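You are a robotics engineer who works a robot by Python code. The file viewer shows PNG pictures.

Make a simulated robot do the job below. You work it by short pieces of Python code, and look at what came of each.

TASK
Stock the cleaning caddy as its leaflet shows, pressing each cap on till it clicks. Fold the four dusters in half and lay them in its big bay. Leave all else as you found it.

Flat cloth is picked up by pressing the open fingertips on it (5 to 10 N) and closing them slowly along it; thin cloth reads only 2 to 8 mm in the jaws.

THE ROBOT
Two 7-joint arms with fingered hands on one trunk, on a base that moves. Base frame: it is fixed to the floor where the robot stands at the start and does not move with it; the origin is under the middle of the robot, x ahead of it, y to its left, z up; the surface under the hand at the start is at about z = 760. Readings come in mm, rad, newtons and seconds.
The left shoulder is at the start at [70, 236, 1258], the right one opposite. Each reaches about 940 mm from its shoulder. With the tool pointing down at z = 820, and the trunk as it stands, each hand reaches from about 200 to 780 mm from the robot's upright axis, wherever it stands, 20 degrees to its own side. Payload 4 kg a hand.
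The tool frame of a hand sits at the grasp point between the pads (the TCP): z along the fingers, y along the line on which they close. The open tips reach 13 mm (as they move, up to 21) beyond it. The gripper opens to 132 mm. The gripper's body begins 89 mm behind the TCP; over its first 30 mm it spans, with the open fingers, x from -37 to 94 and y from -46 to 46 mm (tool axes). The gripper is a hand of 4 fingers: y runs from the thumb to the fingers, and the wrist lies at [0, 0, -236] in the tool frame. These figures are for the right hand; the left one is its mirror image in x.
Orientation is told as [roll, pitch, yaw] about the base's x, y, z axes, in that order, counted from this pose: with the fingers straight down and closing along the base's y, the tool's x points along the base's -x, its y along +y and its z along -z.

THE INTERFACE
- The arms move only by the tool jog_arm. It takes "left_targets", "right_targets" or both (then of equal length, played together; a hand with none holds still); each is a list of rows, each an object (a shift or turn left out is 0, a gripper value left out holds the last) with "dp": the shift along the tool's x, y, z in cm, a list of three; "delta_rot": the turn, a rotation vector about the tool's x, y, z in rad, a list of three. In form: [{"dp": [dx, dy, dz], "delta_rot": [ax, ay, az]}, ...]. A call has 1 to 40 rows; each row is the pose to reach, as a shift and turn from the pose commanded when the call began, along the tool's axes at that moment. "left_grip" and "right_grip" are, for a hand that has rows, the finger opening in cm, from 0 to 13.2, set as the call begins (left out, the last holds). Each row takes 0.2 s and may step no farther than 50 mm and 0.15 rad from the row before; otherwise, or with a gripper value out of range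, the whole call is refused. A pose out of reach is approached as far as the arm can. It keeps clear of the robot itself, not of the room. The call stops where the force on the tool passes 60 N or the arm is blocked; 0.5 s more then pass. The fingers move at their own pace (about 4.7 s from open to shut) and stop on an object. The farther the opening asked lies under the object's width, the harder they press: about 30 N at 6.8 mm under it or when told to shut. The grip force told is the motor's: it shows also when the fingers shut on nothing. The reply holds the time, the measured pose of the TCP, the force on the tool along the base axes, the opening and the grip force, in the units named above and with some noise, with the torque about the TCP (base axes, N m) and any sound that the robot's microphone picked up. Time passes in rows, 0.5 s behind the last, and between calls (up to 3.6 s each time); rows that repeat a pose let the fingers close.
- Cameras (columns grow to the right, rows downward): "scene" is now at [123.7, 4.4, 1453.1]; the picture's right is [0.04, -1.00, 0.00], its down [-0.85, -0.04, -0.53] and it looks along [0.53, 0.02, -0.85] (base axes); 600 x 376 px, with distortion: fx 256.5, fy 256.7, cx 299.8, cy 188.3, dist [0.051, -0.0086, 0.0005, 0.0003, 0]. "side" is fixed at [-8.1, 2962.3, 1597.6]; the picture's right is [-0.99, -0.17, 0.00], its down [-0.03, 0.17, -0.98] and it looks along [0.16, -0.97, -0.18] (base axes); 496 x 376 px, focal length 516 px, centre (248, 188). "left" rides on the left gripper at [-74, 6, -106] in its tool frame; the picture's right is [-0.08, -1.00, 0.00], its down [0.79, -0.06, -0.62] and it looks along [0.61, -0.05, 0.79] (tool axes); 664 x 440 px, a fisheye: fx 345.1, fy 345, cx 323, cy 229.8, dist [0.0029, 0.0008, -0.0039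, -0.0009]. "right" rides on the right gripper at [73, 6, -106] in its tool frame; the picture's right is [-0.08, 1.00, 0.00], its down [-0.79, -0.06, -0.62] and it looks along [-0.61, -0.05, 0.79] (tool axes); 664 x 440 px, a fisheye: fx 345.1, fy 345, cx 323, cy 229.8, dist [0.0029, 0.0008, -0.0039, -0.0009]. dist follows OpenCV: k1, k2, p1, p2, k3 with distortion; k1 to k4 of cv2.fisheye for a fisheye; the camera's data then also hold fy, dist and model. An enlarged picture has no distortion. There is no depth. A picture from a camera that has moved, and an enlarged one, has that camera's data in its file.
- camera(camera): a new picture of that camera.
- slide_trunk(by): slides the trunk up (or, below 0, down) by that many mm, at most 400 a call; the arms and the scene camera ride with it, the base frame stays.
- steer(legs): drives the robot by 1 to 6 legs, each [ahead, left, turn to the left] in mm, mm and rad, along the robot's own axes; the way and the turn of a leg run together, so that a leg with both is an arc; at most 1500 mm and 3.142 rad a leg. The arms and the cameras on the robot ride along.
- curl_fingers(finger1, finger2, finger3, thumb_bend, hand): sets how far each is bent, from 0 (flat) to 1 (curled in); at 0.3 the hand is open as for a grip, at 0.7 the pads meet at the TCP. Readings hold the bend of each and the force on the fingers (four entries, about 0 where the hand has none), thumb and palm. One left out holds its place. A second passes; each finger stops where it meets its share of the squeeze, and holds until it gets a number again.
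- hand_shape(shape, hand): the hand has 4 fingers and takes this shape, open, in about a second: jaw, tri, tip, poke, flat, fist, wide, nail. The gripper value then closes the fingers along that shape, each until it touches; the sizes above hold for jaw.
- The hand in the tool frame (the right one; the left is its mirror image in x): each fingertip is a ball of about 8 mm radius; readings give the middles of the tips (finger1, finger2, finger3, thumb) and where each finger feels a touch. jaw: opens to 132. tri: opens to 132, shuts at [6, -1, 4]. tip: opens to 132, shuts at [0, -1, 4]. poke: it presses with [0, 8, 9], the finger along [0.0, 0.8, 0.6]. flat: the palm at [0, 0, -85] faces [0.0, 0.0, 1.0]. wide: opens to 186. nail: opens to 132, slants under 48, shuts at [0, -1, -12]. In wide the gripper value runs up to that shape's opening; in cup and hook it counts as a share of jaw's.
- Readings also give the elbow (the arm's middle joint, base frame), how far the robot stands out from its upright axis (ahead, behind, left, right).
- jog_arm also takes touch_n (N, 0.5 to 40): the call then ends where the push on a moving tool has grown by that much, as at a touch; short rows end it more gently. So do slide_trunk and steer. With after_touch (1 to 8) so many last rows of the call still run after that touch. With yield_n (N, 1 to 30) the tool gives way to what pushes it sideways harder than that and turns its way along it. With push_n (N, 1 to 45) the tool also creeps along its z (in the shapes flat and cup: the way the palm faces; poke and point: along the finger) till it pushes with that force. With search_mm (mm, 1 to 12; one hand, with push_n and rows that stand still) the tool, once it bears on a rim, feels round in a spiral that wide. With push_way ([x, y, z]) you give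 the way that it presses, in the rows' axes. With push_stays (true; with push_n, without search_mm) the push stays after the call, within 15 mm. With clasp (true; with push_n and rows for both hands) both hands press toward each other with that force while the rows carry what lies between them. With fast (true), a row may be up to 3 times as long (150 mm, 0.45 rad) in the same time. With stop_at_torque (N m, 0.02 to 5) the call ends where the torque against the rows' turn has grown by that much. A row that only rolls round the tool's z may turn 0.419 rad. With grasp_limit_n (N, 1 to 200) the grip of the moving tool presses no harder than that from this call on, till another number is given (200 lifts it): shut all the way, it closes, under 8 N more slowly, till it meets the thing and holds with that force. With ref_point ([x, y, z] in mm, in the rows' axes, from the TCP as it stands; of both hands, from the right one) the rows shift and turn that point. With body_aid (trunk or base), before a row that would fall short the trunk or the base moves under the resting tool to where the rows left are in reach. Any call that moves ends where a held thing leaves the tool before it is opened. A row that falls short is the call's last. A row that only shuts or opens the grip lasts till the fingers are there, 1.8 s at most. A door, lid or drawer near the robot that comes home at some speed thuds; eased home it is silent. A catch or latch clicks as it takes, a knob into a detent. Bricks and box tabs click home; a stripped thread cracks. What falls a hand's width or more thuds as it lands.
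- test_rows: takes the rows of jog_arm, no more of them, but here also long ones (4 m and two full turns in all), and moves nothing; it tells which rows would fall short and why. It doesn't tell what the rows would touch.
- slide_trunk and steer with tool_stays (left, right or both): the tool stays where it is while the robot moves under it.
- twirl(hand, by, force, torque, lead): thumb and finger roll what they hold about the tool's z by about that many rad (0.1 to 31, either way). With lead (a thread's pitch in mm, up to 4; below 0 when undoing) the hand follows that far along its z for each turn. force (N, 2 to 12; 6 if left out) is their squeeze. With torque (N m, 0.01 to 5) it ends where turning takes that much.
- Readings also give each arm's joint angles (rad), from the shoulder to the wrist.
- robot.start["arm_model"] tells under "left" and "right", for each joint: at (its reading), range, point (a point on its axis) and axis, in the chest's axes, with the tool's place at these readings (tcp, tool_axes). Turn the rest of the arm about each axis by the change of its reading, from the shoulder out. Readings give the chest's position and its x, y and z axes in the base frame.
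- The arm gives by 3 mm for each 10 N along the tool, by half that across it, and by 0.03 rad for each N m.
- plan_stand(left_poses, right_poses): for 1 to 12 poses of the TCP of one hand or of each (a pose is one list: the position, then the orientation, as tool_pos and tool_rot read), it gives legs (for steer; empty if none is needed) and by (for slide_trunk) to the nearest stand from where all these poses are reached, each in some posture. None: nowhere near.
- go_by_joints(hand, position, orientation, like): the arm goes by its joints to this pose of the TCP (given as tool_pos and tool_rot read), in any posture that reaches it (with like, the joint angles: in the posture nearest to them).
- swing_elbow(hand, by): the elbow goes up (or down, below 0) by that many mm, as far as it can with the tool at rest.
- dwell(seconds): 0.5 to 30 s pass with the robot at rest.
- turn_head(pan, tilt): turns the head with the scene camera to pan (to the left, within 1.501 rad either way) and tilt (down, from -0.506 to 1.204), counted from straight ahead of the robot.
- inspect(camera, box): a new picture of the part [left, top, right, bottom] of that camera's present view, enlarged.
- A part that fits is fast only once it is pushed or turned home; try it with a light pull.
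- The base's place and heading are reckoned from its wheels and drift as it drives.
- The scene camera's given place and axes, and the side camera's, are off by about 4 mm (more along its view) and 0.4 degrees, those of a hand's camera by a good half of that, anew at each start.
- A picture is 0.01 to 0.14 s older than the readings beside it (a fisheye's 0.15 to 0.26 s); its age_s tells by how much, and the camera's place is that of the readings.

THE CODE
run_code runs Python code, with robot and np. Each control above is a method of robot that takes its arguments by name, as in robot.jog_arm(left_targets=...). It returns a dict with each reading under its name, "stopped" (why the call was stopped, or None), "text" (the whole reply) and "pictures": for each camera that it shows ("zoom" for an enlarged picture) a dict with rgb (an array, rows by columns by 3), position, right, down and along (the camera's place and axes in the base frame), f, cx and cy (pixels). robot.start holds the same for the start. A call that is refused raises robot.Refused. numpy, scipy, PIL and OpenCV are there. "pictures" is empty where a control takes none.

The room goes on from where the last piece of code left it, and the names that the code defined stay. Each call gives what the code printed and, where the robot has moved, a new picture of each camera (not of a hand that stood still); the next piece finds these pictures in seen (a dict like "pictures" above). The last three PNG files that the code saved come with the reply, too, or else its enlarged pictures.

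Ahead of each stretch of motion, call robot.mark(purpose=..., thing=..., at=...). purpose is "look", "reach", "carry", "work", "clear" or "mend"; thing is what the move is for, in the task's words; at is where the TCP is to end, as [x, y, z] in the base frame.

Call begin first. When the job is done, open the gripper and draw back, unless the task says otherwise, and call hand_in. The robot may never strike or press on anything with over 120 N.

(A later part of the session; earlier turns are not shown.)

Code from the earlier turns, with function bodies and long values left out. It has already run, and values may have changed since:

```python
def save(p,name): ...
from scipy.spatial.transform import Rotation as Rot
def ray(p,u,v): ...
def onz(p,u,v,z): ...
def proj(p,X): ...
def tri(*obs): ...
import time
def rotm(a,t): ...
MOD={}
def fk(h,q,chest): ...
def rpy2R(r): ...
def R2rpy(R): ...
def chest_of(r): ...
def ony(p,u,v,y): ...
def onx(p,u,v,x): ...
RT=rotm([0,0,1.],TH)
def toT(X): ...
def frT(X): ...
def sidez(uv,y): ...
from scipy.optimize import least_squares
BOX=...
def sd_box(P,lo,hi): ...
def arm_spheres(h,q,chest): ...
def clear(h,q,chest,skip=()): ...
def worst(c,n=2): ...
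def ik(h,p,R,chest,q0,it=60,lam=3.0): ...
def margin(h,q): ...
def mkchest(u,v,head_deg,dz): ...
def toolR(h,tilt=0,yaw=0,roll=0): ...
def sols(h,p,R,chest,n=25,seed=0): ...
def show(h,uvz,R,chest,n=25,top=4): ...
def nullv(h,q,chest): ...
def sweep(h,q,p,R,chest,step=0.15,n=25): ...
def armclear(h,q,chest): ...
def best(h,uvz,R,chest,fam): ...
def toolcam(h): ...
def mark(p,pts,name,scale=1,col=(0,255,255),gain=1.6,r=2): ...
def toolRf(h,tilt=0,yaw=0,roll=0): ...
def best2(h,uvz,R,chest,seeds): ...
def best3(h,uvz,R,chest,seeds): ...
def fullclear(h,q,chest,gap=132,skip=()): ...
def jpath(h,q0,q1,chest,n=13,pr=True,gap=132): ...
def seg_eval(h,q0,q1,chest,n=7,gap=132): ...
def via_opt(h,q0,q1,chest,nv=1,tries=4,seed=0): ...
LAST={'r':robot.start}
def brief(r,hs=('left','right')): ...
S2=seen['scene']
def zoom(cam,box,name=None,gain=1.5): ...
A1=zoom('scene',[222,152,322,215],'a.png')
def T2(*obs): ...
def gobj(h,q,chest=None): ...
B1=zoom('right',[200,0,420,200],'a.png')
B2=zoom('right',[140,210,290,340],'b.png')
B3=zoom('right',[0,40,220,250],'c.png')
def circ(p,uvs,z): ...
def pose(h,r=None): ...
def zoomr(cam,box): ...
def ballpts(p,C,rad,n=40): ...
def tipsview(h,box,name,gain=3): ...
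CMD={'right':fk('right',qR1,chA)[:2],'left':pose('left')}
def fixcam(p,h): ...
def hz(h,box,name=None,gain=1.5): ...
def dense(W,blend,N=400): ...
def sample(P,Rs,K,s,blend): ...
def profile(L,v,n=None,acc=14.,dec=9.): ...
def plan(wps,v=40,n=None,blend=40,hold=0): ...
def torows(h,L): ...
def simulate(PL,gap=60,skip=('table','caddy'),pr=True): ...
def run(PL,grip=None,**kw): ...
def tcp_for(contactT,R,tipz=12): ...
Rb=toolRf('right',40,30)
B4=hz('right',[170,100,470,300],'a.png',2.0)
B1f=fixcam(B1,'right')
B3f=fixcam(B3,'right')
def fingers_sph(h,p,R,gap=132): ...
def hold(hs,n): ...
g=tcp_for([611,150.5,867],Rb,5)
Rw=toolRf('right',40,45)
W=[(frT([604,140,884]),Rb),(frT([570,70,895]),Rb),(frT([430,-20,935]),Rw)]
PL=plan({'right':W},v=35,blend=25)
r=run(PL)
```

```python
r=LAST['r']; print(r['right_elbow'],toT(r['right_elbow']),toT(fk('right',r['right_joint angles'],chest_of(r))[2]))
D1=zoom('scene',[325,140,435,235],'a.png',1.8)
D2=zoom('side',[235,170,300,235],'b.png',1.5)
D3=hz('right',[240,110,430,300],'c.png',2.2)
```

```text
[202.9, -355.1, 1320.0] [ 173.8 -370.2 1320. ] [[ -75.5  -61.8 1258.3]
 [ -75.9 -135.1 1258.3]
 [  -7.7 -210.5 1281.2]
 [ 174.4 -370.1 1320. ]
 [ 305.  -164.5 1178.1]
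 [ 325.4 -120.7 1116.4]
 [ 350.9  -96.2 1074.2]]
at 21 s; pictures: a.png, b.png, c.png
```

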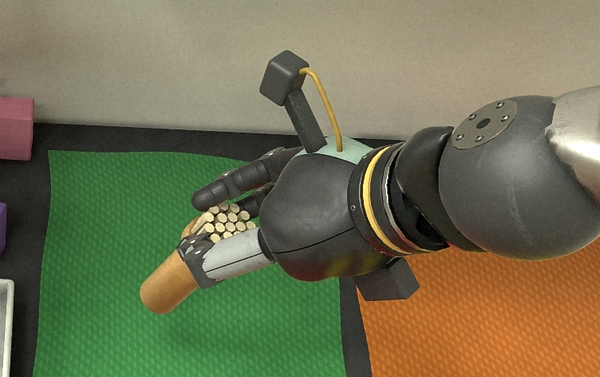

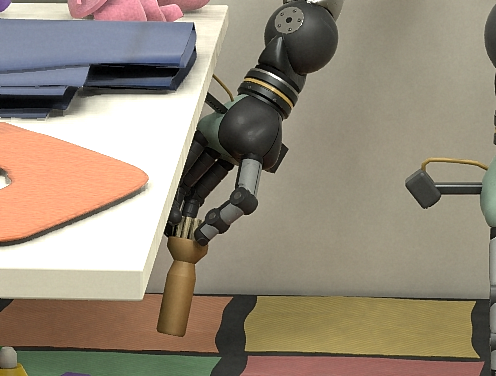

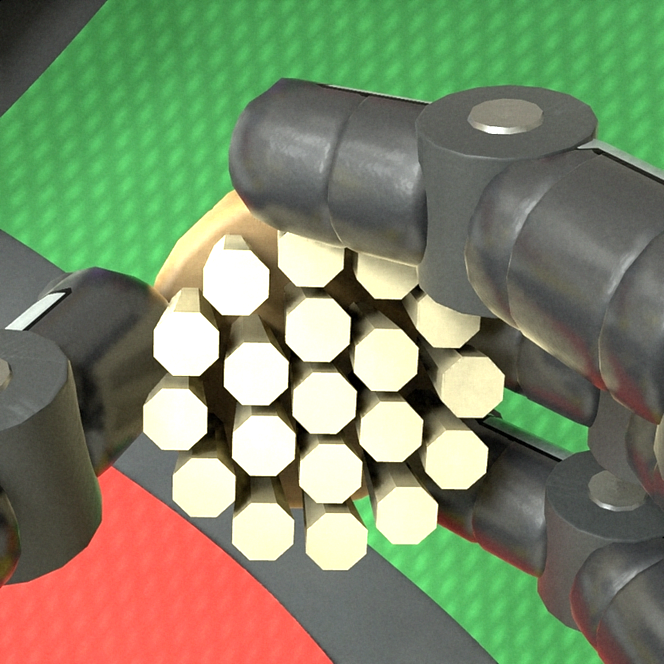

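```python
def arm_spheres(h,q,chest):
    p,R,pts,axs=fk(h,q,chest); S=[]
    for t in np.linspace(0,1,6): S.append([*(pts[1]+(pts[3]-pts[1])*t),55 if t<1 else 63])
    for t,rr in zip(np.linspace(0,1,7)[1:],(50,46,44,44,44,44)): S.append([*(pts[3]+(pts[4]-pts[3])*t),rr])
    S.append([*pts[5],42]); S.append([*(p-R[:,2]*180),33])
    sx=1 if h=='right' else -1
    for l,r in [((0,0,-118),48),((sx*82,6,-114),20),((sx*55,6,-125),18),((-sx*44,0,-118),22)]:
        S.append([*(p+R@np.array(l,float)),r])
    return np.array(S),p,R,pts
def simulate(PL,gap=60,skip=('table','caddy'),pr=True,need=20):
    ch=chest_of(LAST['r']); QQ={}; ok=True
    for h,L in PL.items():
        q=np.array(LAST['r'][h+'_joint angles']); W=(999,); M=(9,); E=0; Q=[]
        for i,(p,R) in enumerate(L):
            q,e=ik(h,p,R,ch,q); E=max(E,e); Q.append(q)
            c=fullclear(h,q,ch,gap,skip); w=worst(c)[0]
            a=armclear(h,q,ch)
            if a<w[1]-1: w=('arm',int(a),-1)
            if w[1]<W[0]: W=(w[1],w[0],w[2],i)
            m=margin(h,q)
            if m.min()<M[0]: M=(round(float(m.min()),2),int(m.argmin())+1,i)
        QQ[h]=Q
        if pr: print(' sim',h,len(L),'rows clear',W,'margin',M,'err %.1f'%E,'q',q.round(2))
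        ok&=(W[0]>=need and E<1)
    if not ok and need>-99: raise RuntimeError('sim gate')
    return QQ
S,_,_,_=arm_spheres('right',LAST['r']['right_joint angles'],chest_of(LAST['r']))
mark(D1,np.vstack([ballpts(D1,s[:3],s[3],60) for s in S[10:]]),'a.png',gain=1.8,r=1)
mark(D2,np.vstack([ballpts(D2,s[:3],s[3],60) for s in S[10:]]),'b.png',gain=1.5,r=1)
def plane(p,a,b):
    o,d1=ray(p,*a); _,d2=ray(p,*b); n=np.cross(d1,d2); return o,n/np.linalg.norm(n)
o1,n1=plane(D1,(159,296),(226,221)); o2,n2=plane(D2,(171.5,333),(186,243))
ax=np.cross(n1,n2); ax/=np.linalg.norm(ax); ax*=np.sign(ax[2]); print('axis T',ax@RT,np.degrees(np.arccos(ax[2])))
print('bottom',T2((D1,159,296),(D2,171.5,333)),'top',T2((D1,226,221),(D3,324,403)))
print(circ(D3,[(143,415),(335,570),(505,385),(215,245)],950))
```

```text
axis T [-0.139 -0.25   0.958] 16.641936662390293
bottom (array([447.4,   8.5, 828.4]), [0.2, 0.2]) top (array([435.6, -21.3, 935.4]), [0.8, 0.8])
(array([436.4, -20.1]), np.float64(17.97), np.float64(0.04))
at 21 s; pictures: a.png, b.png
```

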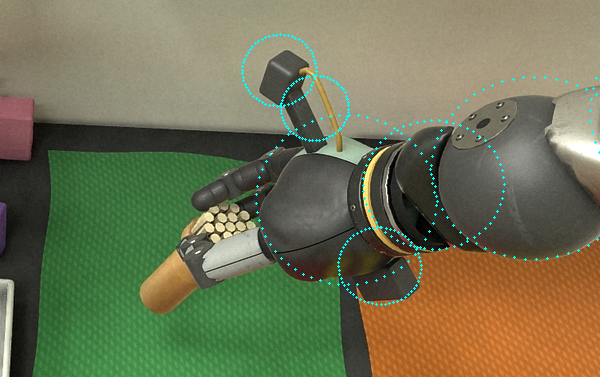

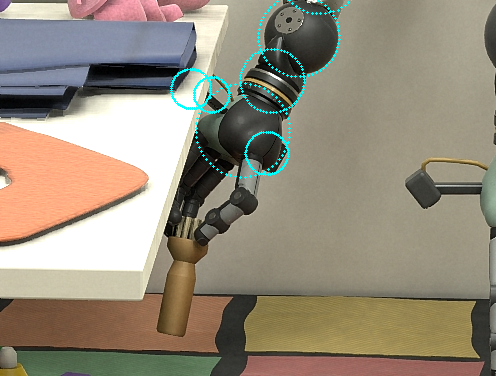

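```python
def align(a,b):
    v=np.cross(a,b); s=np.linalg.norm(v); return rotm(v/s,np.arctan2(s,a@b)) if s>1e-9 else np.eye(3)
t,R=pose('right')
br_ax=R.T@ax; br_bot=R.T@(frT([453.2,9.9,826])-t); print(br_ax,br_bot)
Rup=align(ax,np.array([0,0,1.]))@R
Rup=rotm([0,0,1.],np.radians(-8))@Rup
pw=frT([420,15,835])-Rup@br_bot
PL=plan({'right':[(pw,Rup)]},v=25); Q=simulate(PL,40,need=-5)
print([worst(fullclear('right',q,chest_of(LAST['r']),40))[0] for q in Q['right']])
```

```text
[ 0.404  0.086 -0.911] [-47.315  -6.972 100.263]
 sim right 6 rows clear (8, 'rwall', 5, 0) margin (0.18, 7, 0) err 0.1 q [ 1.99  0.47 -2.2   1.97 -0.8  -0.17 -2.38]
[('rwall', 8, 5), ('rwall', 26, 5), ('rwall', 51, 5), ('rwall', 75, 5), ('shelfL', 77, 15), ('shelfL', 76, 15)]
at 21 s; pictures: none, as the robot has not moved
```

```python
robot.mark(purpose='mend',thing='brush',at=pw.tolist())
r=run(PL); print(r['right_fingertips'],r['right_finger forces'])
chA=chest_of(r); qL0=np.array(r['left_joint angles'])
pL=frT([470,200,895]);RL=toolR('left',30,-19)
qL1,e=ik('left',pL,RL,chA,[0.3,0.0,-0.3,1.9,0.2,-1.7,-1.8]);print(qL1,e,worst(fullclear('left',qL1,chA),4))
res=via_opt('left',qL0,qL1,chA,1,3)
for f,x in res: print(round(f),x,jpath('left',qL0,x[0],chA,pr=False),jpath('left',x[0],qL1,chA,pr=False))
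x=res[0][1][0]; jpath('left',qL0,x,chA,7); jpath('left',x,qL1,chA,7)
```

```text
t=22.3 stopped=None base=[-150.5, 92.6, 0.08]
 right T[420.2  18.9 946. ] rot[ 0.094  0.417 -2.38 ] F[-0.2 -0.5 -1. ] gap 26.2 gf 24.2 q[ 1.99  0.48 -2.2   1.98 -0.8  -0.18 -2.37] ["right joints allow a turn about the tool's z of: [5.585, -0.698]", 'stops so far: 1']
    right off target [-0.4  0.3 -0. ] clear [('shelfL', 77, 15), ('rwall', 96, 5)]
[[22.7, 1.9, 0.8], [0.1, 23.3, 5.0], [-23.8, 19.6, 4.7], [0.3, -22.5, 2.7]] [2.8, 10.7, 9.3, 0.0, 20.2, 0.0]
[ 0.262 -0.1   -0.222  1.868  0.206 -1.624 -1.869] 0.012116360113414854 [('shelfU', 32, 12), ('chest', 45, 4), ('caddy', 62, 26), ('bin', 82, 5)]
1256 [[-0.103 -0.135  0.58   2.433  1.269 -0.602 -2.075]] (40, 150, 0) (32, 150, 0)
2204 [[ 0.778  0.275  1.178  1.323  1.222 -1.16  -2.855]] (47, 144, 0) (21, 157, 0)
17403 [[ 1.187  0.035  0.64   1.877  0.733 -0.667 -2.022]] (51, 208, 0) (-99, 190, 0)
   [ 120.  708. 1010.] dev 0 z [ 0.01 -0.   -1.  ] elb [ 224.  453. 1399.] [('bin', 118, 29), ('shelfU', 136, 5)]
   [  38.  755. 1017.] dev 54 z [-0.26  0.25 -0.93] elb [ 261.  431. 1294.] [('shelfU', 60, 5), ('bin', 125, 29)]
   [  -7.  792. 1055.] dev 120 z [-0.45  0.5  -0.74] elb [ 259.  408. 1180.] [('shelfU', 61, 5), ('chest', 185, 4)]
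   [  -7.  812. 1095.] dev 150 z [-0.49  0.72 -0.5 ] elb [ 218.  384. 1072.] [('shelfU', 130, 5), ('bin', 133, 5)]
   [  28.  812. 1106.] dev 139 z [-0.38  0.88 -0.3 ] elb [140. 359. 983.] [('bin', 58, 5), ('chest', 93, 4)]
   [  70.  789. 1074.] dev 87 z [-0.17  0.96 -0.23] elb [ 35. 333. 927.] [('bin', 53, 5), ('chest', 62, 4)]
   [  89.  740. 1004.] dev 0 z [ 0.03  0.95 -0.32] elb [-83. 307. 911.] [('chest', 59, 4), ('bin', 67, 15)]
   [  89.  740. 1004.] dev 0 z [ 0.03  0.95 -0.32] elb [-83. 307. 911.] [('chest', 59, 4), ('bin', 67, 15)]
   [230. 697. 982.] dev 90 z [ 0.36  0.84 -0.4 ] elb [-60. 305. 911.] [('bin', 57, 15), ('chest', 59, 4)]
   [350. 615. 965.] dev 141 z [ 0.62  0.63 -0.48] elb [-37. 303. 913.] [('bin', 53, 15), ('chest', 57, 4)]
   [436. 506. 951.] dev 149 z [ 0.75  0.35 -0.56] elb [-15. 301. 916.] [('bin', 52, 15), ('chest', 54, 4)]
   [482. 390. 936.] dev 120 z [ 0.75  0.09 -0.65] elb [  6. 299. 921.] [('chest', 50, 4), ('shelfU', 70, 12)]
   [490. 283. 918.] dev 65 z [ 0.64 -0.09 -0.76] elb [ 26. 296. 926.] [('shelfU', 44, 12), ('chest', 46, 4)]
   [470. 200. 895.] dev 0 z [ 0.47 -0.16 -0.87] elb [ 46. 294. 933.] [('shelfU', 32, 12), ('chest', 45, 4)]
at 22 s; pictures: scene, right, side
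```

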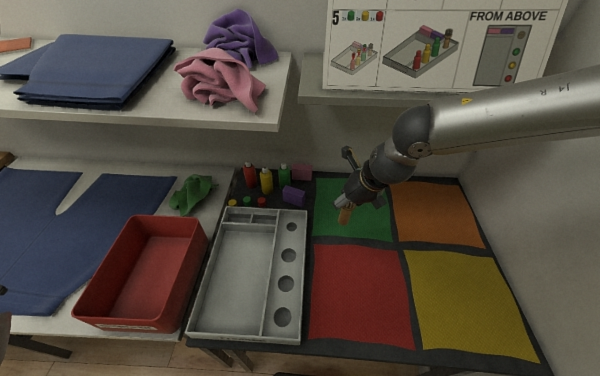

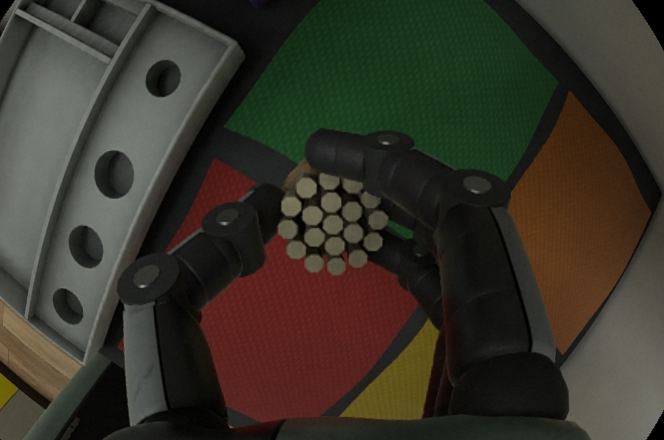

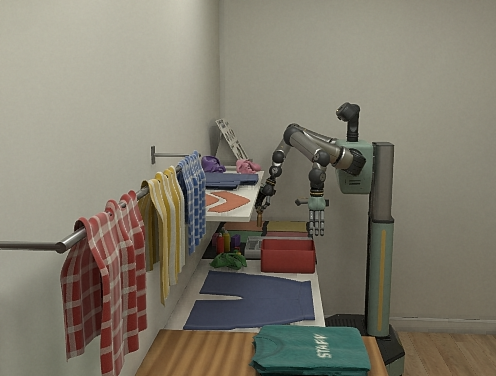

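```python
robot.mark(purpose='reach',thing='purple sponge',at=pL.tolist())
r=gobj('left',x)
if r['stopped'] is None and np.abs(np.array(r['left_joint angles'])-x).max()<0.15:
    r=gobj('left',qL1); CMD['left']=fk('left',qL1,chA)[:2]
    if r['stopped'] is None:
        r=robot.hand_shape(shape='tip',hand='left'); brief(r,('left',)); print(r['left_fingertips'])
```

```text
t=25.8 stopped=None base=[-150.5, 92.6, 0.08]
 left T[  88.2  740.  1003.8] rot[ 0.59   1.18  -0.897] F[-0.2 -0.2  0.3] gap 132.0 gf 0.0 q[ 1.5  -0.33  2.35  2.46 -0.51 -0.54 -2.34] ['stops so far: 1']
   wanted [  88.7  740.4 1003.5] [-0.1  -0.13  0.58  2.43  1.27 -0.6  -2.08]
at 26 s; pictures: scene, left, side
```

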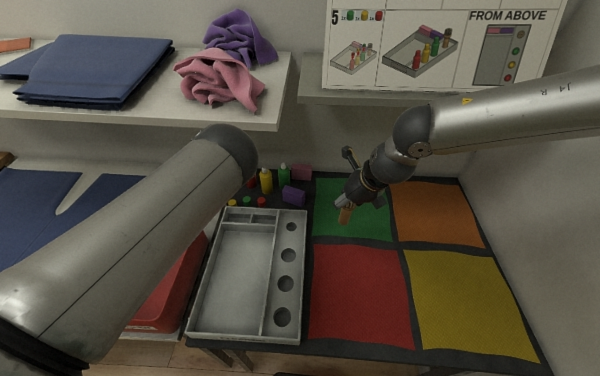

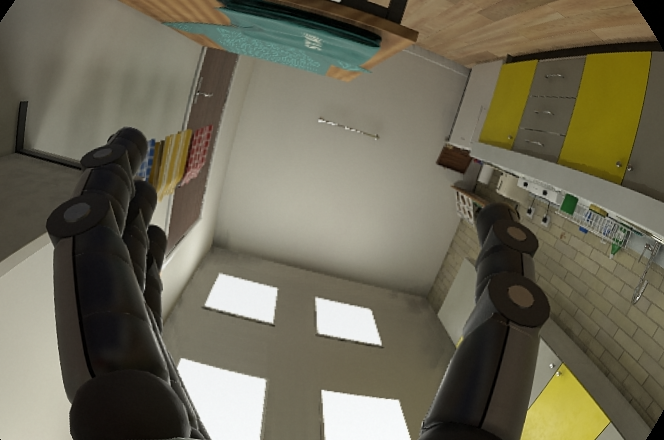

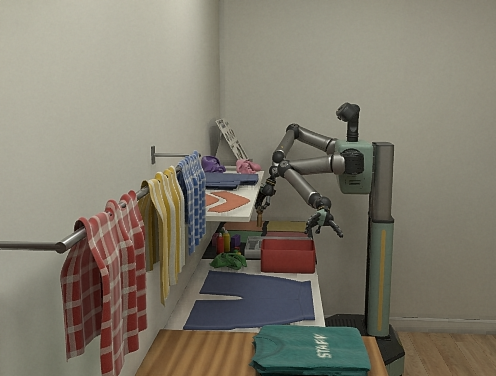

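```python
r=LAST['r']; chA=chest_of(r); qL=np.array(r['left_joint angles']); CMD['left']=pose('left')
def selfc(h,q,chest):
    p,R,pts,_=fk(h,q,chest); P=np.array([pts[1]+(pts[3]-pts[1])*t for t in np.linspace(0.3,1,8)]); Pc=(P-chest[0])@chest[1]
    return (sd_box(Pc,[-50,-160,-172],[128,160,100])-52).min()
print(jpath('left',qL0,qL,chA,7))
p,R,_,_=fk('left',qL,chA)
rg0=MOD['left']['rng'].copy(); MOD['left']['rng']=rg0*1.0+np.array([[-.5,.5]]*7)
for qq in sweep('left',qL,p,R,chA,0.25,25): print(qq.round(2),toT(fk('left',qq,chA)[2][3]).round(),worst(fullclear('left',qq,chA)),int(selfc('left',qq,chA)))
MOD['left']['rng']=rg0
```

```text
[ 120.  706. 1011.] dev 0 z [ 0.01 -0.   -1.  ] elb [ 224.  451. 1399.] [('bin', 118, 29), ('shelfU', 136, 5)]
   [ 99. 731. 975.] dev 32 z [-0.13  0.21 -0.97] elb [ 246.  418. 1373.] [('bin', 69, 29), ('shelfU', 103, 5)]
   [ 71. 751. 959.] dev 50 z [-0.25  0.41 -0.87] elb [ 262.  384. 1343.] [('bin', 63, 29), ('shelfU', 74, 5)]
   [ 48. 765. 962.] dev 63 z [-0.32  0.61 -0.72] elb [ 271.  349. 1310.] [('shelfU', 53, 5), ('bin', 95, 28)]
   [ 40. 771. 978.] dev 62 z [-0.3   0.78 -0.55] elb [ 274.  314. 1277.] [('shelfU', 46, 5), ('bin', 94, 15)]
   [ 53. 764. 998.] dev 41 z [-0.17  0.9  -0.39] elb [ 271.  278. 1243.] [('shelfU', 50, 5), ('bin', 79, 15)]
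   [  86.  739. 1006.] dev 0 z [ 0.03  0.95 -0.31] elb [ 260.  243. 1211.] [('shelfU', 61, 5), ('bin', 69, 15)]
(46, 64, 47)
[ 1.96  0.62  3.02  2.43 -1.69 -0.66 -2.47] [ 199.  538. 1336.] [('bin', 69, 15), ('shelfU', 129, 5)] 85
[ 1.93  0.47  2.94  2.43 -1.52 -0.64 -2.46] [ 226.  496. 1337.] [('bin', 69, 15), ('shelfU', 105, 5)] 74
[ 1.89  0.32  2.85  2.44 -1.34 -0.61 -2.45] [ 248.  451. 1331.] [('bin', 69, 15), ('shelfU', 82, 5)] 62
[ 1.83  0.18  2.77  2.45 -1.17 -0.59 -2.43] [ 263.  405. 1318.] [('shelfU', 63, 5), ('bin', 69, 15)] 51
[ 1.77  0.03  2.67  2.45 -1.   -0.58 -2.41] [ 272.  359. 1298.] [('shelfU', 49, 5), ('bin', 69, 15)] 40
[ 1.69 -0.1   2.57  2.45 -0.83 -0.56 -2.39] [ 275.  316. 1273.] [('shelfU', 46, 5), ('bin', 69, 15)] 29
[ 1.6  -0.22  2.47  2.46 -0.67 -0.55 -2.37] [ 270.  277. 1243.] [('shelfU', 50, 5), ('bin', 69, 15)] 18
[ 1.5  -0.33  2.35  2.46 -0.51 -0.54 -2.34] [ 260.  243. 1211.] [('shelfU', 61, 5), ('bin', 69, 15)] 8
[ 1.38 -0.42  2.22  2.46 -0.36 -0.53 -2.32] [ 244.  215. 1177.] [('bin', 69, 15), ('shelfU', 76, 5)] 0
[ 1.25 -0.49  2.08  2.46 -0.21 -0.53 -2.3 ] [ 225.  194. 1144.] [('bin', 69, 15), ('shelfU', 98, 5)] -9
[ 1.12 -0.54  1.93  2.46 -0.07 -0.53 -2.27] [ 202.  179. 1112.] [('bin', 69, 15), ('chest', 104, 4)] -16
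[ 0.98 -0.58  1.78  2.46  0.06 -0.53 -2.25] [ 177.  169. 1081.] [('bin', 69, 15), ('chest', 84, 4)] -23
[ 0.84 -0.6   1.63  2.46  0.19 -0.53 -2.23] [ 151.  165. 1052.] [('chest', 63, 4), ('bin', 69, 15)] -27
[ 0.69 -0.59  1.47  2.46  0.32 -0.53 -2.21] [ 122.  165. 1024.] [('chest', 42, 4), ('bin', 69, 15)] -33
[ 0.55 -0.57  1.32  2.46  0.45 -0.54 -2.19] [ 93. 171. 999.] [('chest', 25, 4), ('bin', 69, 15)] -41
[ 0.41 -0.54  1.17  2.46  0.58 -0.54 -2.17] [ 61. 182. 975.] [('chest', 16, 4), ('bin', 69, 15)] -45
[ 0.28 -0.48  1.02  2.46  0.72 -0.55 -2.15] [ 29. 199. 954.] [('chest', 18, 4), ('bin', 69, 15)] -45
[ 0.15 -0.4   0.89  2.45  0.87 -0.56 -2.13] [ -4. 222. 935.] [('chest', 30, 4), ('bin', 69, 15)] -34
[ 0.04 -0.31  0.76  2.45  1.03 -0.58 -2.11] [-37. 251. 921.] [('chest', 41, 4), ('bin', 69, 15)] -19
[-0.06 -0.2   0.64  2.45  1.19 -0.6  -2.09] [-68. 286. 913.] [('chest', 52, 4), ('bin', 69, 15)] -2
[-0.14 -0.07  0.53  2.44  1.35 -0.61 -2.07] [-96. 326. 910.] [('chest', 67, 4), ('bin', 69, 15)] 17
[-0.21  0.06  0.43  2.43  1.52 -0.64 -2.06] [-119.  369.  914.] [('bin', 69, 15), ('chest', 85, 4)] 32
[-0.27  0.2   0.34  2.43  1.7  -0.66 -2.05] [-135.  415.  924.] [('bin', 69, 15), ('chest', 107, 4)] 46
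[-0.32  0.34  0.26  2.42  1.88 -0.69 -2.05] [-145.  460.  940.] [('bin', 69, 15), ('chest', 132, 4)] 59
at 26 s; pictures: none, as the robot has not moved
```

```python
def dists(h,q,chest,gap=132,skip=(),extra=None):
    S,p,R,pts=arm_spheres(h,q,chest); S=np.vstack([S,fingers_sph(h,p,R,gap)]); P=S[:,:3]@RT
    d=[(sd_box(P,*b)-S[:,3]).min() for k,b in BOX.items() if k not in skip]
    Pc=(S[4:,:3]-chest[0])@chest[1]
    d.append((sd_box(Pc,[-50,-165,-172],[128,165,100])-S[4:,3]).min())
    d.append((sd_box(Pc,[-190,-70,-1300],[-55,70,110])-S[4:,3]).min())
    d.append((sd_box(Pc,[-40,-80,100],[150,80,300])-S[4:,3]).min())
    Pu=(np.array([pts[1]+(pts[3]-pts[1])*t for t in (0.4,0.55,0.7)])-chest[0])@chest[1]
    d.append((sd_box(Pu,[-50,-160,-172],[128,160,100])-52).min()+25)
    if extra is not None: d.append((np.linalg.norm(S[:,None,:3]-extra[None,:,:3],axis=2)-S[:,None,3]-extra[None,:,3]).min())
    return np.array(d),p,R
def jopt(h,q0,init,pe,Re,chest,N=14,need=55,gap=132,skip=(),extra=None,qe=None,wq=0,nfev=40):
    rg=MOD[h]['rng']; K=np.vstack([q0,*init]); s=np.r_[0,np.cumsum(np.linalg.norm(np.diff(K,axis=0),axis=1))]
    X0=np.array([[np.interp(t,s,K[:,j]) for j in range(7)] for t in np.linspace(0,s[-1],N+1)[1:]])
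    def res(x):
        Q=np.vstack([q0,x.reshape(N,7)]); out=[]; pp=fk(h,q0,chest)[0]
        for i in range(1,N+1):
            d,p,R=dists(h,Q[i],chest,gap,skip,extra); dq=Q[i]-Q[i-1]
            out+=[np.maximum(0,need-d)*0.6,dq*25,(p-pp)*0.06,[abs(nullv(h,0.5*(Q[i]+Q[i-1]),chest)@dq)*250],np.maximum(0,0.2-margin(h,Q[i]))*100,(dq-(Q[i-1]-Q[i-2]))*40 if i>1 else np.zeros(7)]; pp=p
        out+=[(p-pe)*2,Rot.from_matrix(R@Re.T).as_rotvec()*600,(Q[-1]-(Q[-1] if qe is None else qe))*wq]
        return np.concatenate(out)
    r0=res(X0.ravel()); per=(len(r0)-13)//N; Sp=np.zeros((len(r0),N*7),bool)
    for i in range(N): Sp[i*per:(i+1)*per,max(0,i-2)*7:(i+1)*7]=True
    Sp[-13:,-7:]=True
    o=least_squares(res,np.clip(X0,rg[:,0]+.01,rg[:,1]-.01).ravel(),jac_sparsity=Sp,bounds=(np.tile(rg[:,0],N),np.tile(rg[:,1],N)),diff_step=None,max_nfev=nfev,x_scale=1.0,tr_options=dict(regularize=True))
    return np.vstack([q0,o.x.reshape(N,7)]),o.cost
from scipy.interpolate import CubicSpline
def rows_from_q(h,Q,chest,v=42,end=None):
    s=np.r_[0,np.cumsum(np.linalg.norm(np.diff(Q,axis=0),axis=1))]; cs=CubicSpline(s,Q); ss=np.linspace(0,s[-1],300)
    F=[fk(h,cs(t),chest)[:2] for t in ss]
    L=np.r_[0,np.cumsum([max(np.linalg.norm(a[0]-b[0]),320*Rot.from_matrix(a[1]@b[1].T).magnitude(),200*abs(cs(t1)-cs(t0)).max()) for a,b,t0,t1 in zip(F[:-1],F[1:],ss[:-1],ss[1:])])]
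    xs=profile(L[-1],v); out=[fk(h,cs(np.interp(x,L,ss)),chest)[:2] for x in xs]
    p0,R0_=CMD[h]; d0=p0-F[0][0]; r0=Rot.from_matrix(R0_@F[0][1].T).as_rotvec()
    d1=np.zeros(3) if end is None else end[0]-F[-1][0]; r1=np.zeros(3) if end is None else Rot.from_matrix(end[1]@F[-1][1].T).as_rotvec()
    return [(p+d0*(1-x/L[-1])+d1*x/L[-1],Rot.from_rotvec(r0*(1-x/L[-1])+r1*x/L[-1]).as_matrix()@R) for (p,R),x in zip(out,xs)]
def other(h,gap=40):
    r=LAST['r']; S,p,R,_=arm_spheres(h,r[h+'_joint angles'],chest_of(r)); return np.vstack([S[3:],fingers_sph(h,p,R,gap)])
t0=time.time()
qe=np.array([0.3,0.1,-0.45,1.83,0.6,-1.63,-2.1])
Q,c=jopt('left',qL,[[0.9,0.1,1.7,1.9,0,-0.6,-2.2],[0.2,0.2,0.8,2.0,0.6,-1.0,-2.1],qe],pL,RL,chA,N=16,need=50,extra=other('right'),qe=qe,wq=20)
print(c,time.time()-t0)
for q in Q: d,p,R=dists('left',q,chA); print(q.round(2),toT(p).round(),toT(fk('left',q,chA)[2][3]).round(),int(d.min()),int(d.argmin()))
L=rows_from_q('left',Q,chA,end=(pL,RL)); QQ=simulate({'left':L},132,skip=(),need=-100)['left']
print([ (int(dists('left',q,chA)[0].min()),int(dists('left',q,chA)[0].argmin())) for q in QQ])
```

```text
726.0677062129976 8.890273332595825
[ 1.5  -0.33  2.35  2.46 -0.51 -0.54 -2.34] [  86.  739. 1006.] [ 260.  243. 1211.] 54 12
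[ 1.42 -0.18  2.25  2.32 -0.52 -0.71 -2.39] [118. 791. 996.] [ 266.  295. 1187.] 55 3
[ 1.35 -0.05  2.15  2.2  -0.51 -0.87 -2.46] [ 141.  840. 1002.] [ 263.  342. 1166.] 57 3
[ 1.28  0.06  2.04  2.09 -0.48 -1.02 -2.55] [ 160.  881. 1019.] [ 254.  382. 1145.] 69 3
[ 1.17  0.14  1.89  2.   -0.4  -1.14 -2.64] [ 177.  914. 1044.] [ 237.  410. 1117.] 93 3
[ 1.03  0.2   1.71  1.92 -0.3  -1.21 -2.69] [ 195.  937. 1071.] [ 211.  432. 1081.] 98 12
[ 0.85  0.26  1.5   1.86 -0.19 -1.25 -2.7 ] [ 215.  949. 1094.] [ 175.  452. 1043.] 100 12
[ 0.66  0.32  1.29  1.83 -0.09 -1.27 -2.69] [ 239.  950. 1112.] [ 131.  473. 1011.] 70 6
[ 0.48  0.39  1.08  1.83  0.02 -1.28 -2.67] [ 268.  935. 1119.] [ 84. 491. 988.] 47 6
[ 0.3   0.41  0.89  1.87  0.12 -1.27 -2.63] [ 305.  897. 1098.] [ 38. 496. 969.] 44 6
[ 0.18  0.36  0.7   1.93  0.23 -1.26 -2.58] [ 351.  826. 1051.] [  8. 477. 950.] 49 3
[ 0.12  0.29  0.52  2.    0.32 -1.26 -2.51] [ 393.  735. 1009.] [ -8. 449. 935.] 54 6
[ 0.09  0.21  0.33  2.05  0.41 -1.27 -2.44] [427. 633. 974.] [-14. 418. 924.] 48 6
[ 0.09  0.14  0.16  2.07  0.48 -1.32 -2.36] [451. 524. 942.] [-11. 387. 919.] 44 6
[ 0.14  0.08 -0.01  2.03  0.53 -1.41 -2.29] [470. 417. 918.] [  6. 361. 919.] 49 6
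[ 0.21  0.02 -0.18  1.95  0.56 -1.51 -2.21] [478. 310. 901.] [ 30. 337. 925.] 48 12
[ 0.29 -0.05 -0.33  1.85  0.58 -1.63 -2.12] [469. 200. 894.] [ 55. 306. 935.] 32 12
 sim left 36 rows clear (32, 'shelfU', 12, 35) margin (0.08, 4, 0) err 0.1 q [ 0.31 -0.05 -0.35  1.84  0.69 -1.64 -2.21]
[(56, 12), (56, 3), (54, 3), (56, 3), (62, 3), (72, 3), (86, 3), (97, 12), (98, 12), (99, 12), (94, 6), (75, 6), (60, 6), (46, 6), (41, 6), (41, 6), (41, 6), (42, 6), (43, 6), (44, 6), (45, 6), (44, 6), (41, 6), (41, 6), (42, 6), (44, 6), (43, 8), (49, 6), (50, 6), (49, 6), (48, 12), (43, 3), (39, 3), (35, 3), (33, 3), (32, 3)]
at 26 s; pictures: none, as the robot has not moved
```

```python
print([toT(onz(S2,*uv,877)) for uv in [(72,316),(160,324),(198,216),(133,214)]])
print([toT(onz(S2,*uv,1188)) for uv in [(0,108),(140,116),(279,122)]])
tr=robot.test_rows(left_targets=torows('left',L)); print(tr['text'])
```

```text
[array([116.3, 588.6, 877. ]), array([111. , 403.9, 877. ]), array([377.4, 418.5, 877. ]), array([371.9, 596.1, 877. ])]
[array([ 383.3,  690.9, 1188. ]), array([ 383.7,  434. , 1188. ]), array([ 387.7,  176.2, 1188. ])]
every row is in reach
left fingertips at the last pose, as now bent (base frame): [[416.0, 169.0, 879.0], [435.0, 164.0, 891.0], [454.0, 159.0, 902.0], [472.0, 309.0, 891.0]]
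at 26 s; pictures: scene, side
```

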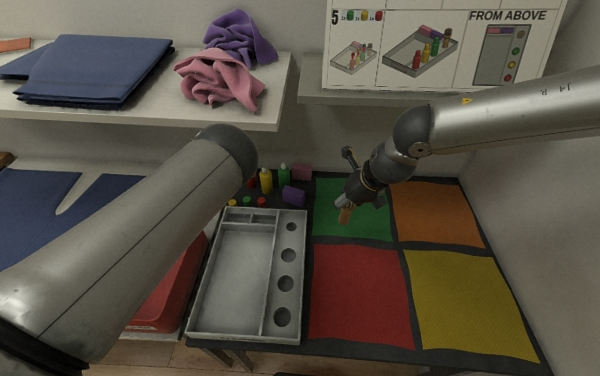

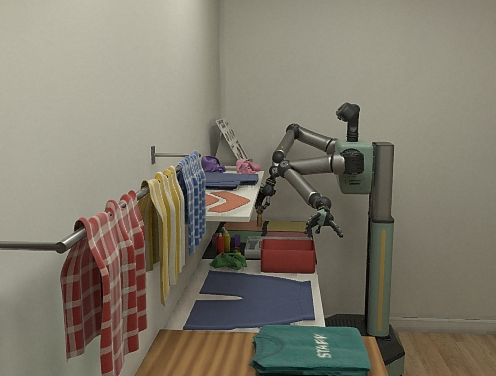

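```python
BOX['bin']=([103,402,760],[382,605,878])
print([int(dists('left',q,chA)[0].min()) for q in QQ])
La=rows_from_q('left',Q[:10],chA); Qa=simulate({'left':La},132,skip=(),need=30)['left']
robot.mark(purpose='reach',thing='purple sponge',at=pL.tolist())
r=run({'left':La}); print(Qa[-1].round(2), toT(r['left_elbow']))
```

```text
[56, 56, 54, 56, 62, 72, 86, 97, 98, 99, 94, 75, 60, 48, 45, 46, 47, 48, 50, 51, 51, 48, 44, 43, 42, 42, 43, 44, 45, 44, 43, 43, 39, 35, 33, 32]
 sim left 18 rows clear (44, 'bin', 5, 15) margin (0.08, 4, 0) err 0.1 q [ 0.32  0.4   0.88  1.87  0.18 -1.27 -2.71]
t=30.5 stopped=None base=[-150.5, 92.6, 0.08]
 left T[ 306.   897.7 1097.1] rot[-1.019  0.524  2.943] F[-0.2  0.   0.4] gap 132.0 gf 0.1 q[ 0.27  0.42  0.9   1.88  0.03 -1.28 -2.53] ["left joints allow a turn about the tool's z of: [2.443, -6.283]", 'stops so far: 1']
    left off target [ 0.8  0.3 -0.7] clear [('bin', 54, 5), ('shelfU', 79, 17)]
[ 0.32  0.4   0.88  1.87  0.18 -1.27 -2.71] [ 28.2 501.3 968. ]
at 31 s; pictures: scene, left, side
```

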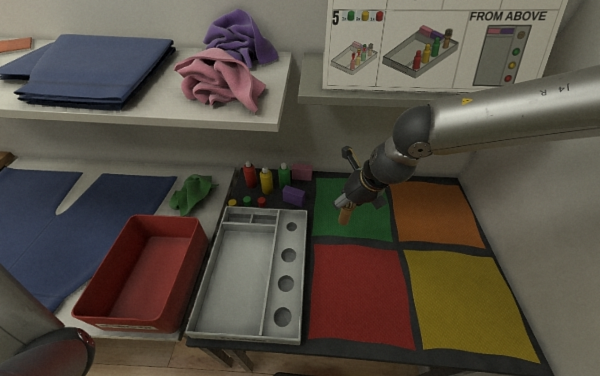

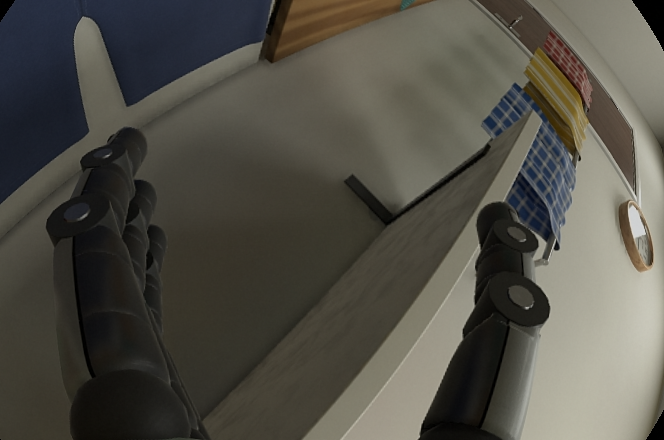

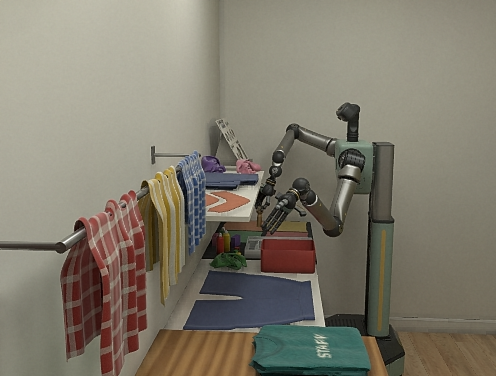

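```python
E1=zoom('left',[330,100,560,260],'a.png',1.8)
E2=zoom('left',[0,200,330,440],'b.png',2.2)
E3=zoom('scene',[255,45,335,125],'c.png',2.0)
```

```text
at 31 s; pictures: a.png, b.png, c.png
```

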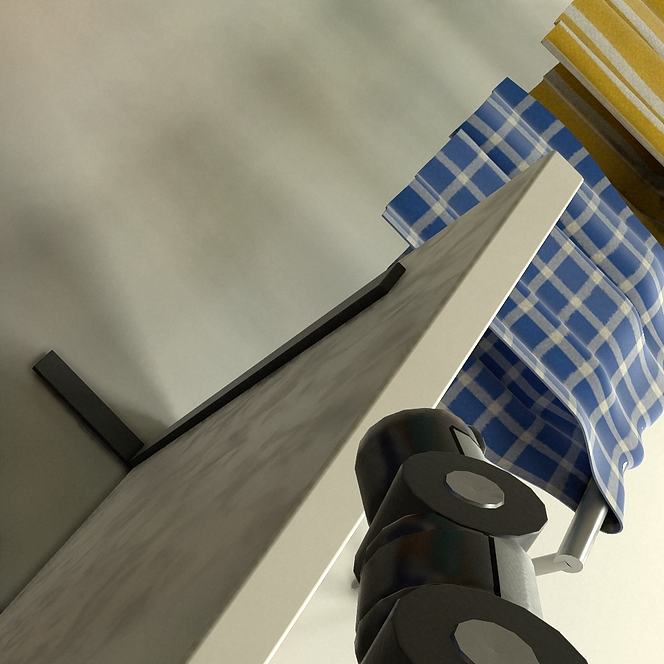

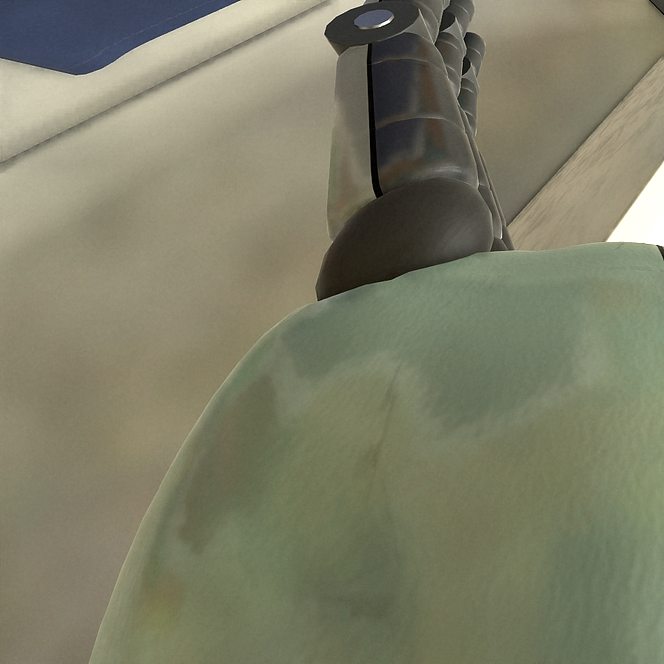

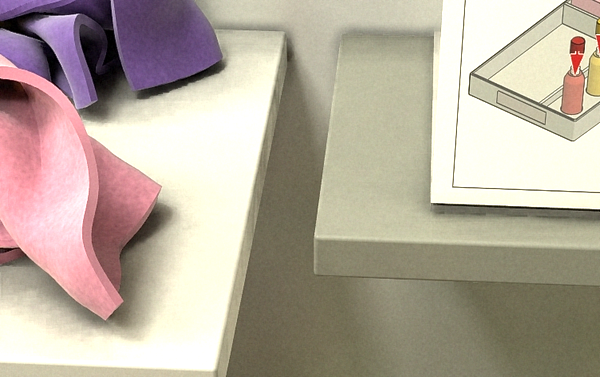

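```python
BOX['shelfU']=([382,175,1166],[697,1300,1280])
qL=np.array(LAST['r']['left_joint angles'])
pL=frT([475,198,888])
Q2,c=jopt('left',qL,[Q[12],Q[-1]],pL,RL,chA,N=8,need=48,extra=other('right'),qe=qe,wq=20)
Lb=rows_from_q('left',Q2,chA,end=(pL,RL)); Qb=simulate({'left':Lb},132,skip=(),need=25)['left']
print([(int(dists('left',q,chA)[0].min()),int(dists('left',q,chA)[0].argmin())) for q in Qb])
r=run({'left':Lb},{'left':100})
if r['stopped'] is None:
    r=robot.hand_shape(shape='tip',hand='left'); brief(r,('left',)); print(r['left_fingertips'])
```

```text
sim left 22 rows clear (33, 'shelfU', 12, 21) margin (0.32, 2, 21) err 0.0 q [ 0.29 -0.08 -0.3   1.82  0.53 -1.6  -2.11]
[(55, 6), (54, 6), (49, 3), (43, 3), (44, 3), (50, 3), (54, 6), (52, 6), (49, 6), (47, 6), (44, 6), (42, 6), (43, 6), (43, 6), (46, 6), (47, 6), (46, 12), (40, 12), (35, 12), (31, 12), (28, 12), (27, 12)]
t=35.9 stopped=None base=[-150.5, 92.6, 0.08]
 left T[473.3 197.2 887.4] rot[-0.003  0.524  2.887] F[ 0.1 -0.3  0.2] gap 99.0 gf 0.1 q[ 0.28 -0.08 -0.3   1.84  0.47 -1.61 -2.06] ["left joints allow a turn about the tool's z of: [1.396, -5.76]", 'stops so far: 1']
    left off target [-1.7 -0.8 -0.6] clear [('shelfU', 33, 12), ('chest', 48, 4)]
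t=36.8 stopped=None base=[-150.5, 92.6, 0.08]
 left T[473.4 197.3 887.7] rot[-0.003  0.524  2.885] F[ 0.  -0.2  0.1] gap 130.0 gf 0.1 q[ 0.28 -0.08 -0.3   1.84  0.47 -1.61 -2.06] ['stops so far: 1']
[[-23.0, 102.0, -11.1], [0.1, 72.7, 4.9], [23.0, 101.8, -11.1], [-0.2, -74.8, 4.8]]
at 37 s; pictures: scene, left, side
```

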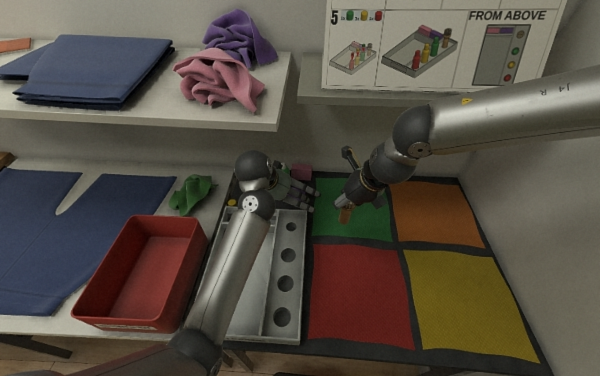

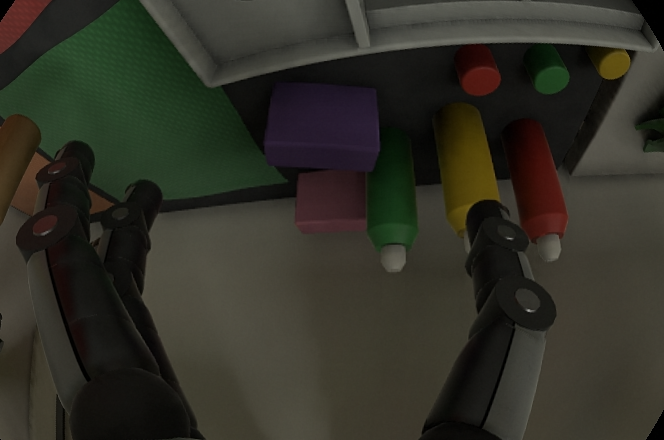

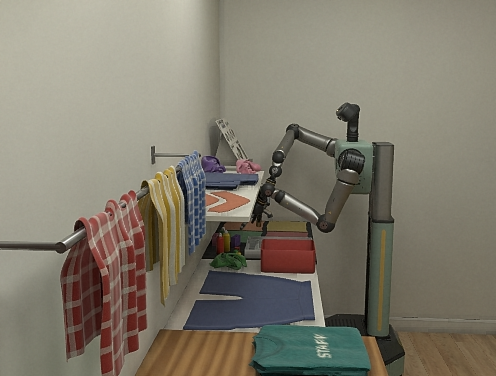

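```python
F0=seen['left']
F1=zoom('left',[250,70,430,280],'a.png',2.0)
try:
    F2=zoom('left',[300,0,664,100],'b.png',2.0)
except Exception as e: print(e)
C3=tipsview('left',[450,180,540,270],'c.png',3)
```

```text
[[-23.  102.  -11.1]
 [  0.1  72.7   4.9]
 [ 23.  101.8 -11.1]
 [ -0.2 -74.8   4.8]] ['stopped', 'text', '5.55 times; it has an f, cx and cy of its own', 'pictures']
at 37 s; pictures: a.png, b.png, c.png
```

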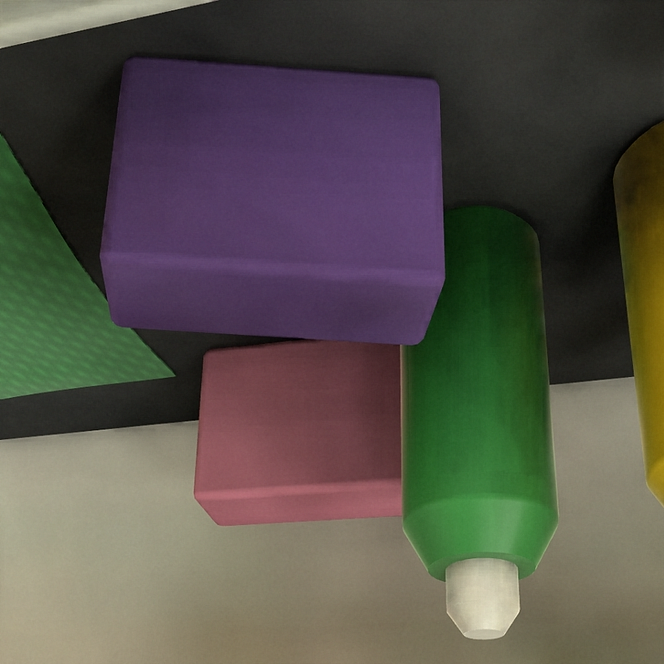

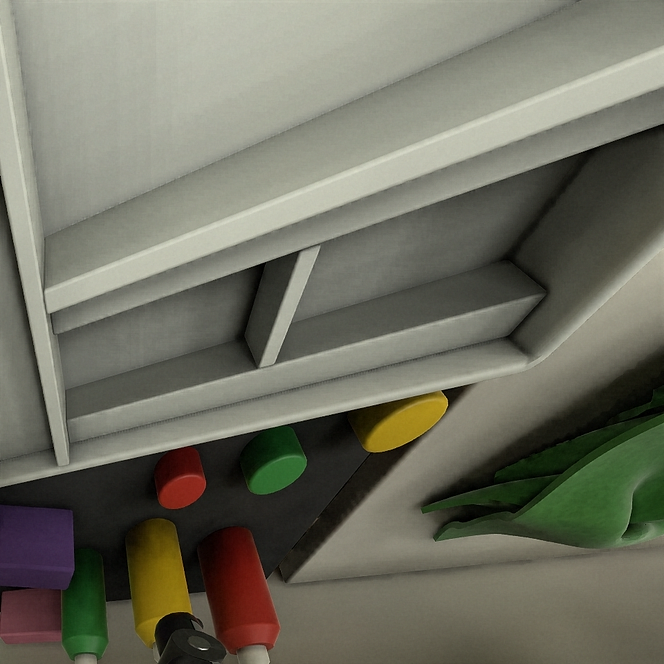

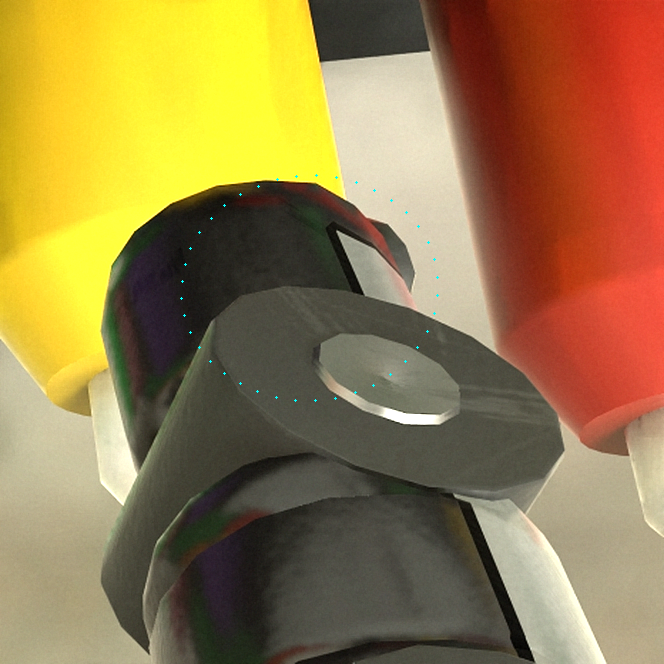

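```python
r=robot.dwell(seconds=0.5); brief(r,('left',)); print(r['left_fingertips'])
def tipsview(h,box,name,gain=3):
    p=hz(h,box); t,R=pose(h); tips=np.array(LAST['r'][h+'_fingertips'])
    pts=np.vstack([ballpts(p,t+R@x,rr) for x,rr in zip(tips,(8,8,8,9.7))]); mark(p,pts,name,gain=gain,r=1); return p
C3=tipsview('left',[450,180,540,270],'a.png',3)
C4=tipsview('left',[40,125,180,245],'b.png',3)
```

```text
t=37.3 stopped=None base=[-150.5, 92.6, 0.08]
 left T[473.4 197.3 887.7] rot[-0.003  0.524  2.885] F[ 0.2 -0.2  0.3] gap 131.4 gf 0.1 q[ 0.28 -0.07 -0.3   1.84  0.47 -1.61 -2.06] ['stops so far: 1']
[[-23.6, 102.4, -12.0], [-0.2, 74.2, 4.9], [22.7, 102.1, -12.3], [0.2, -76.1, 2.4]]
at 37 s; pictures: scene, side, a.png, b.png
```

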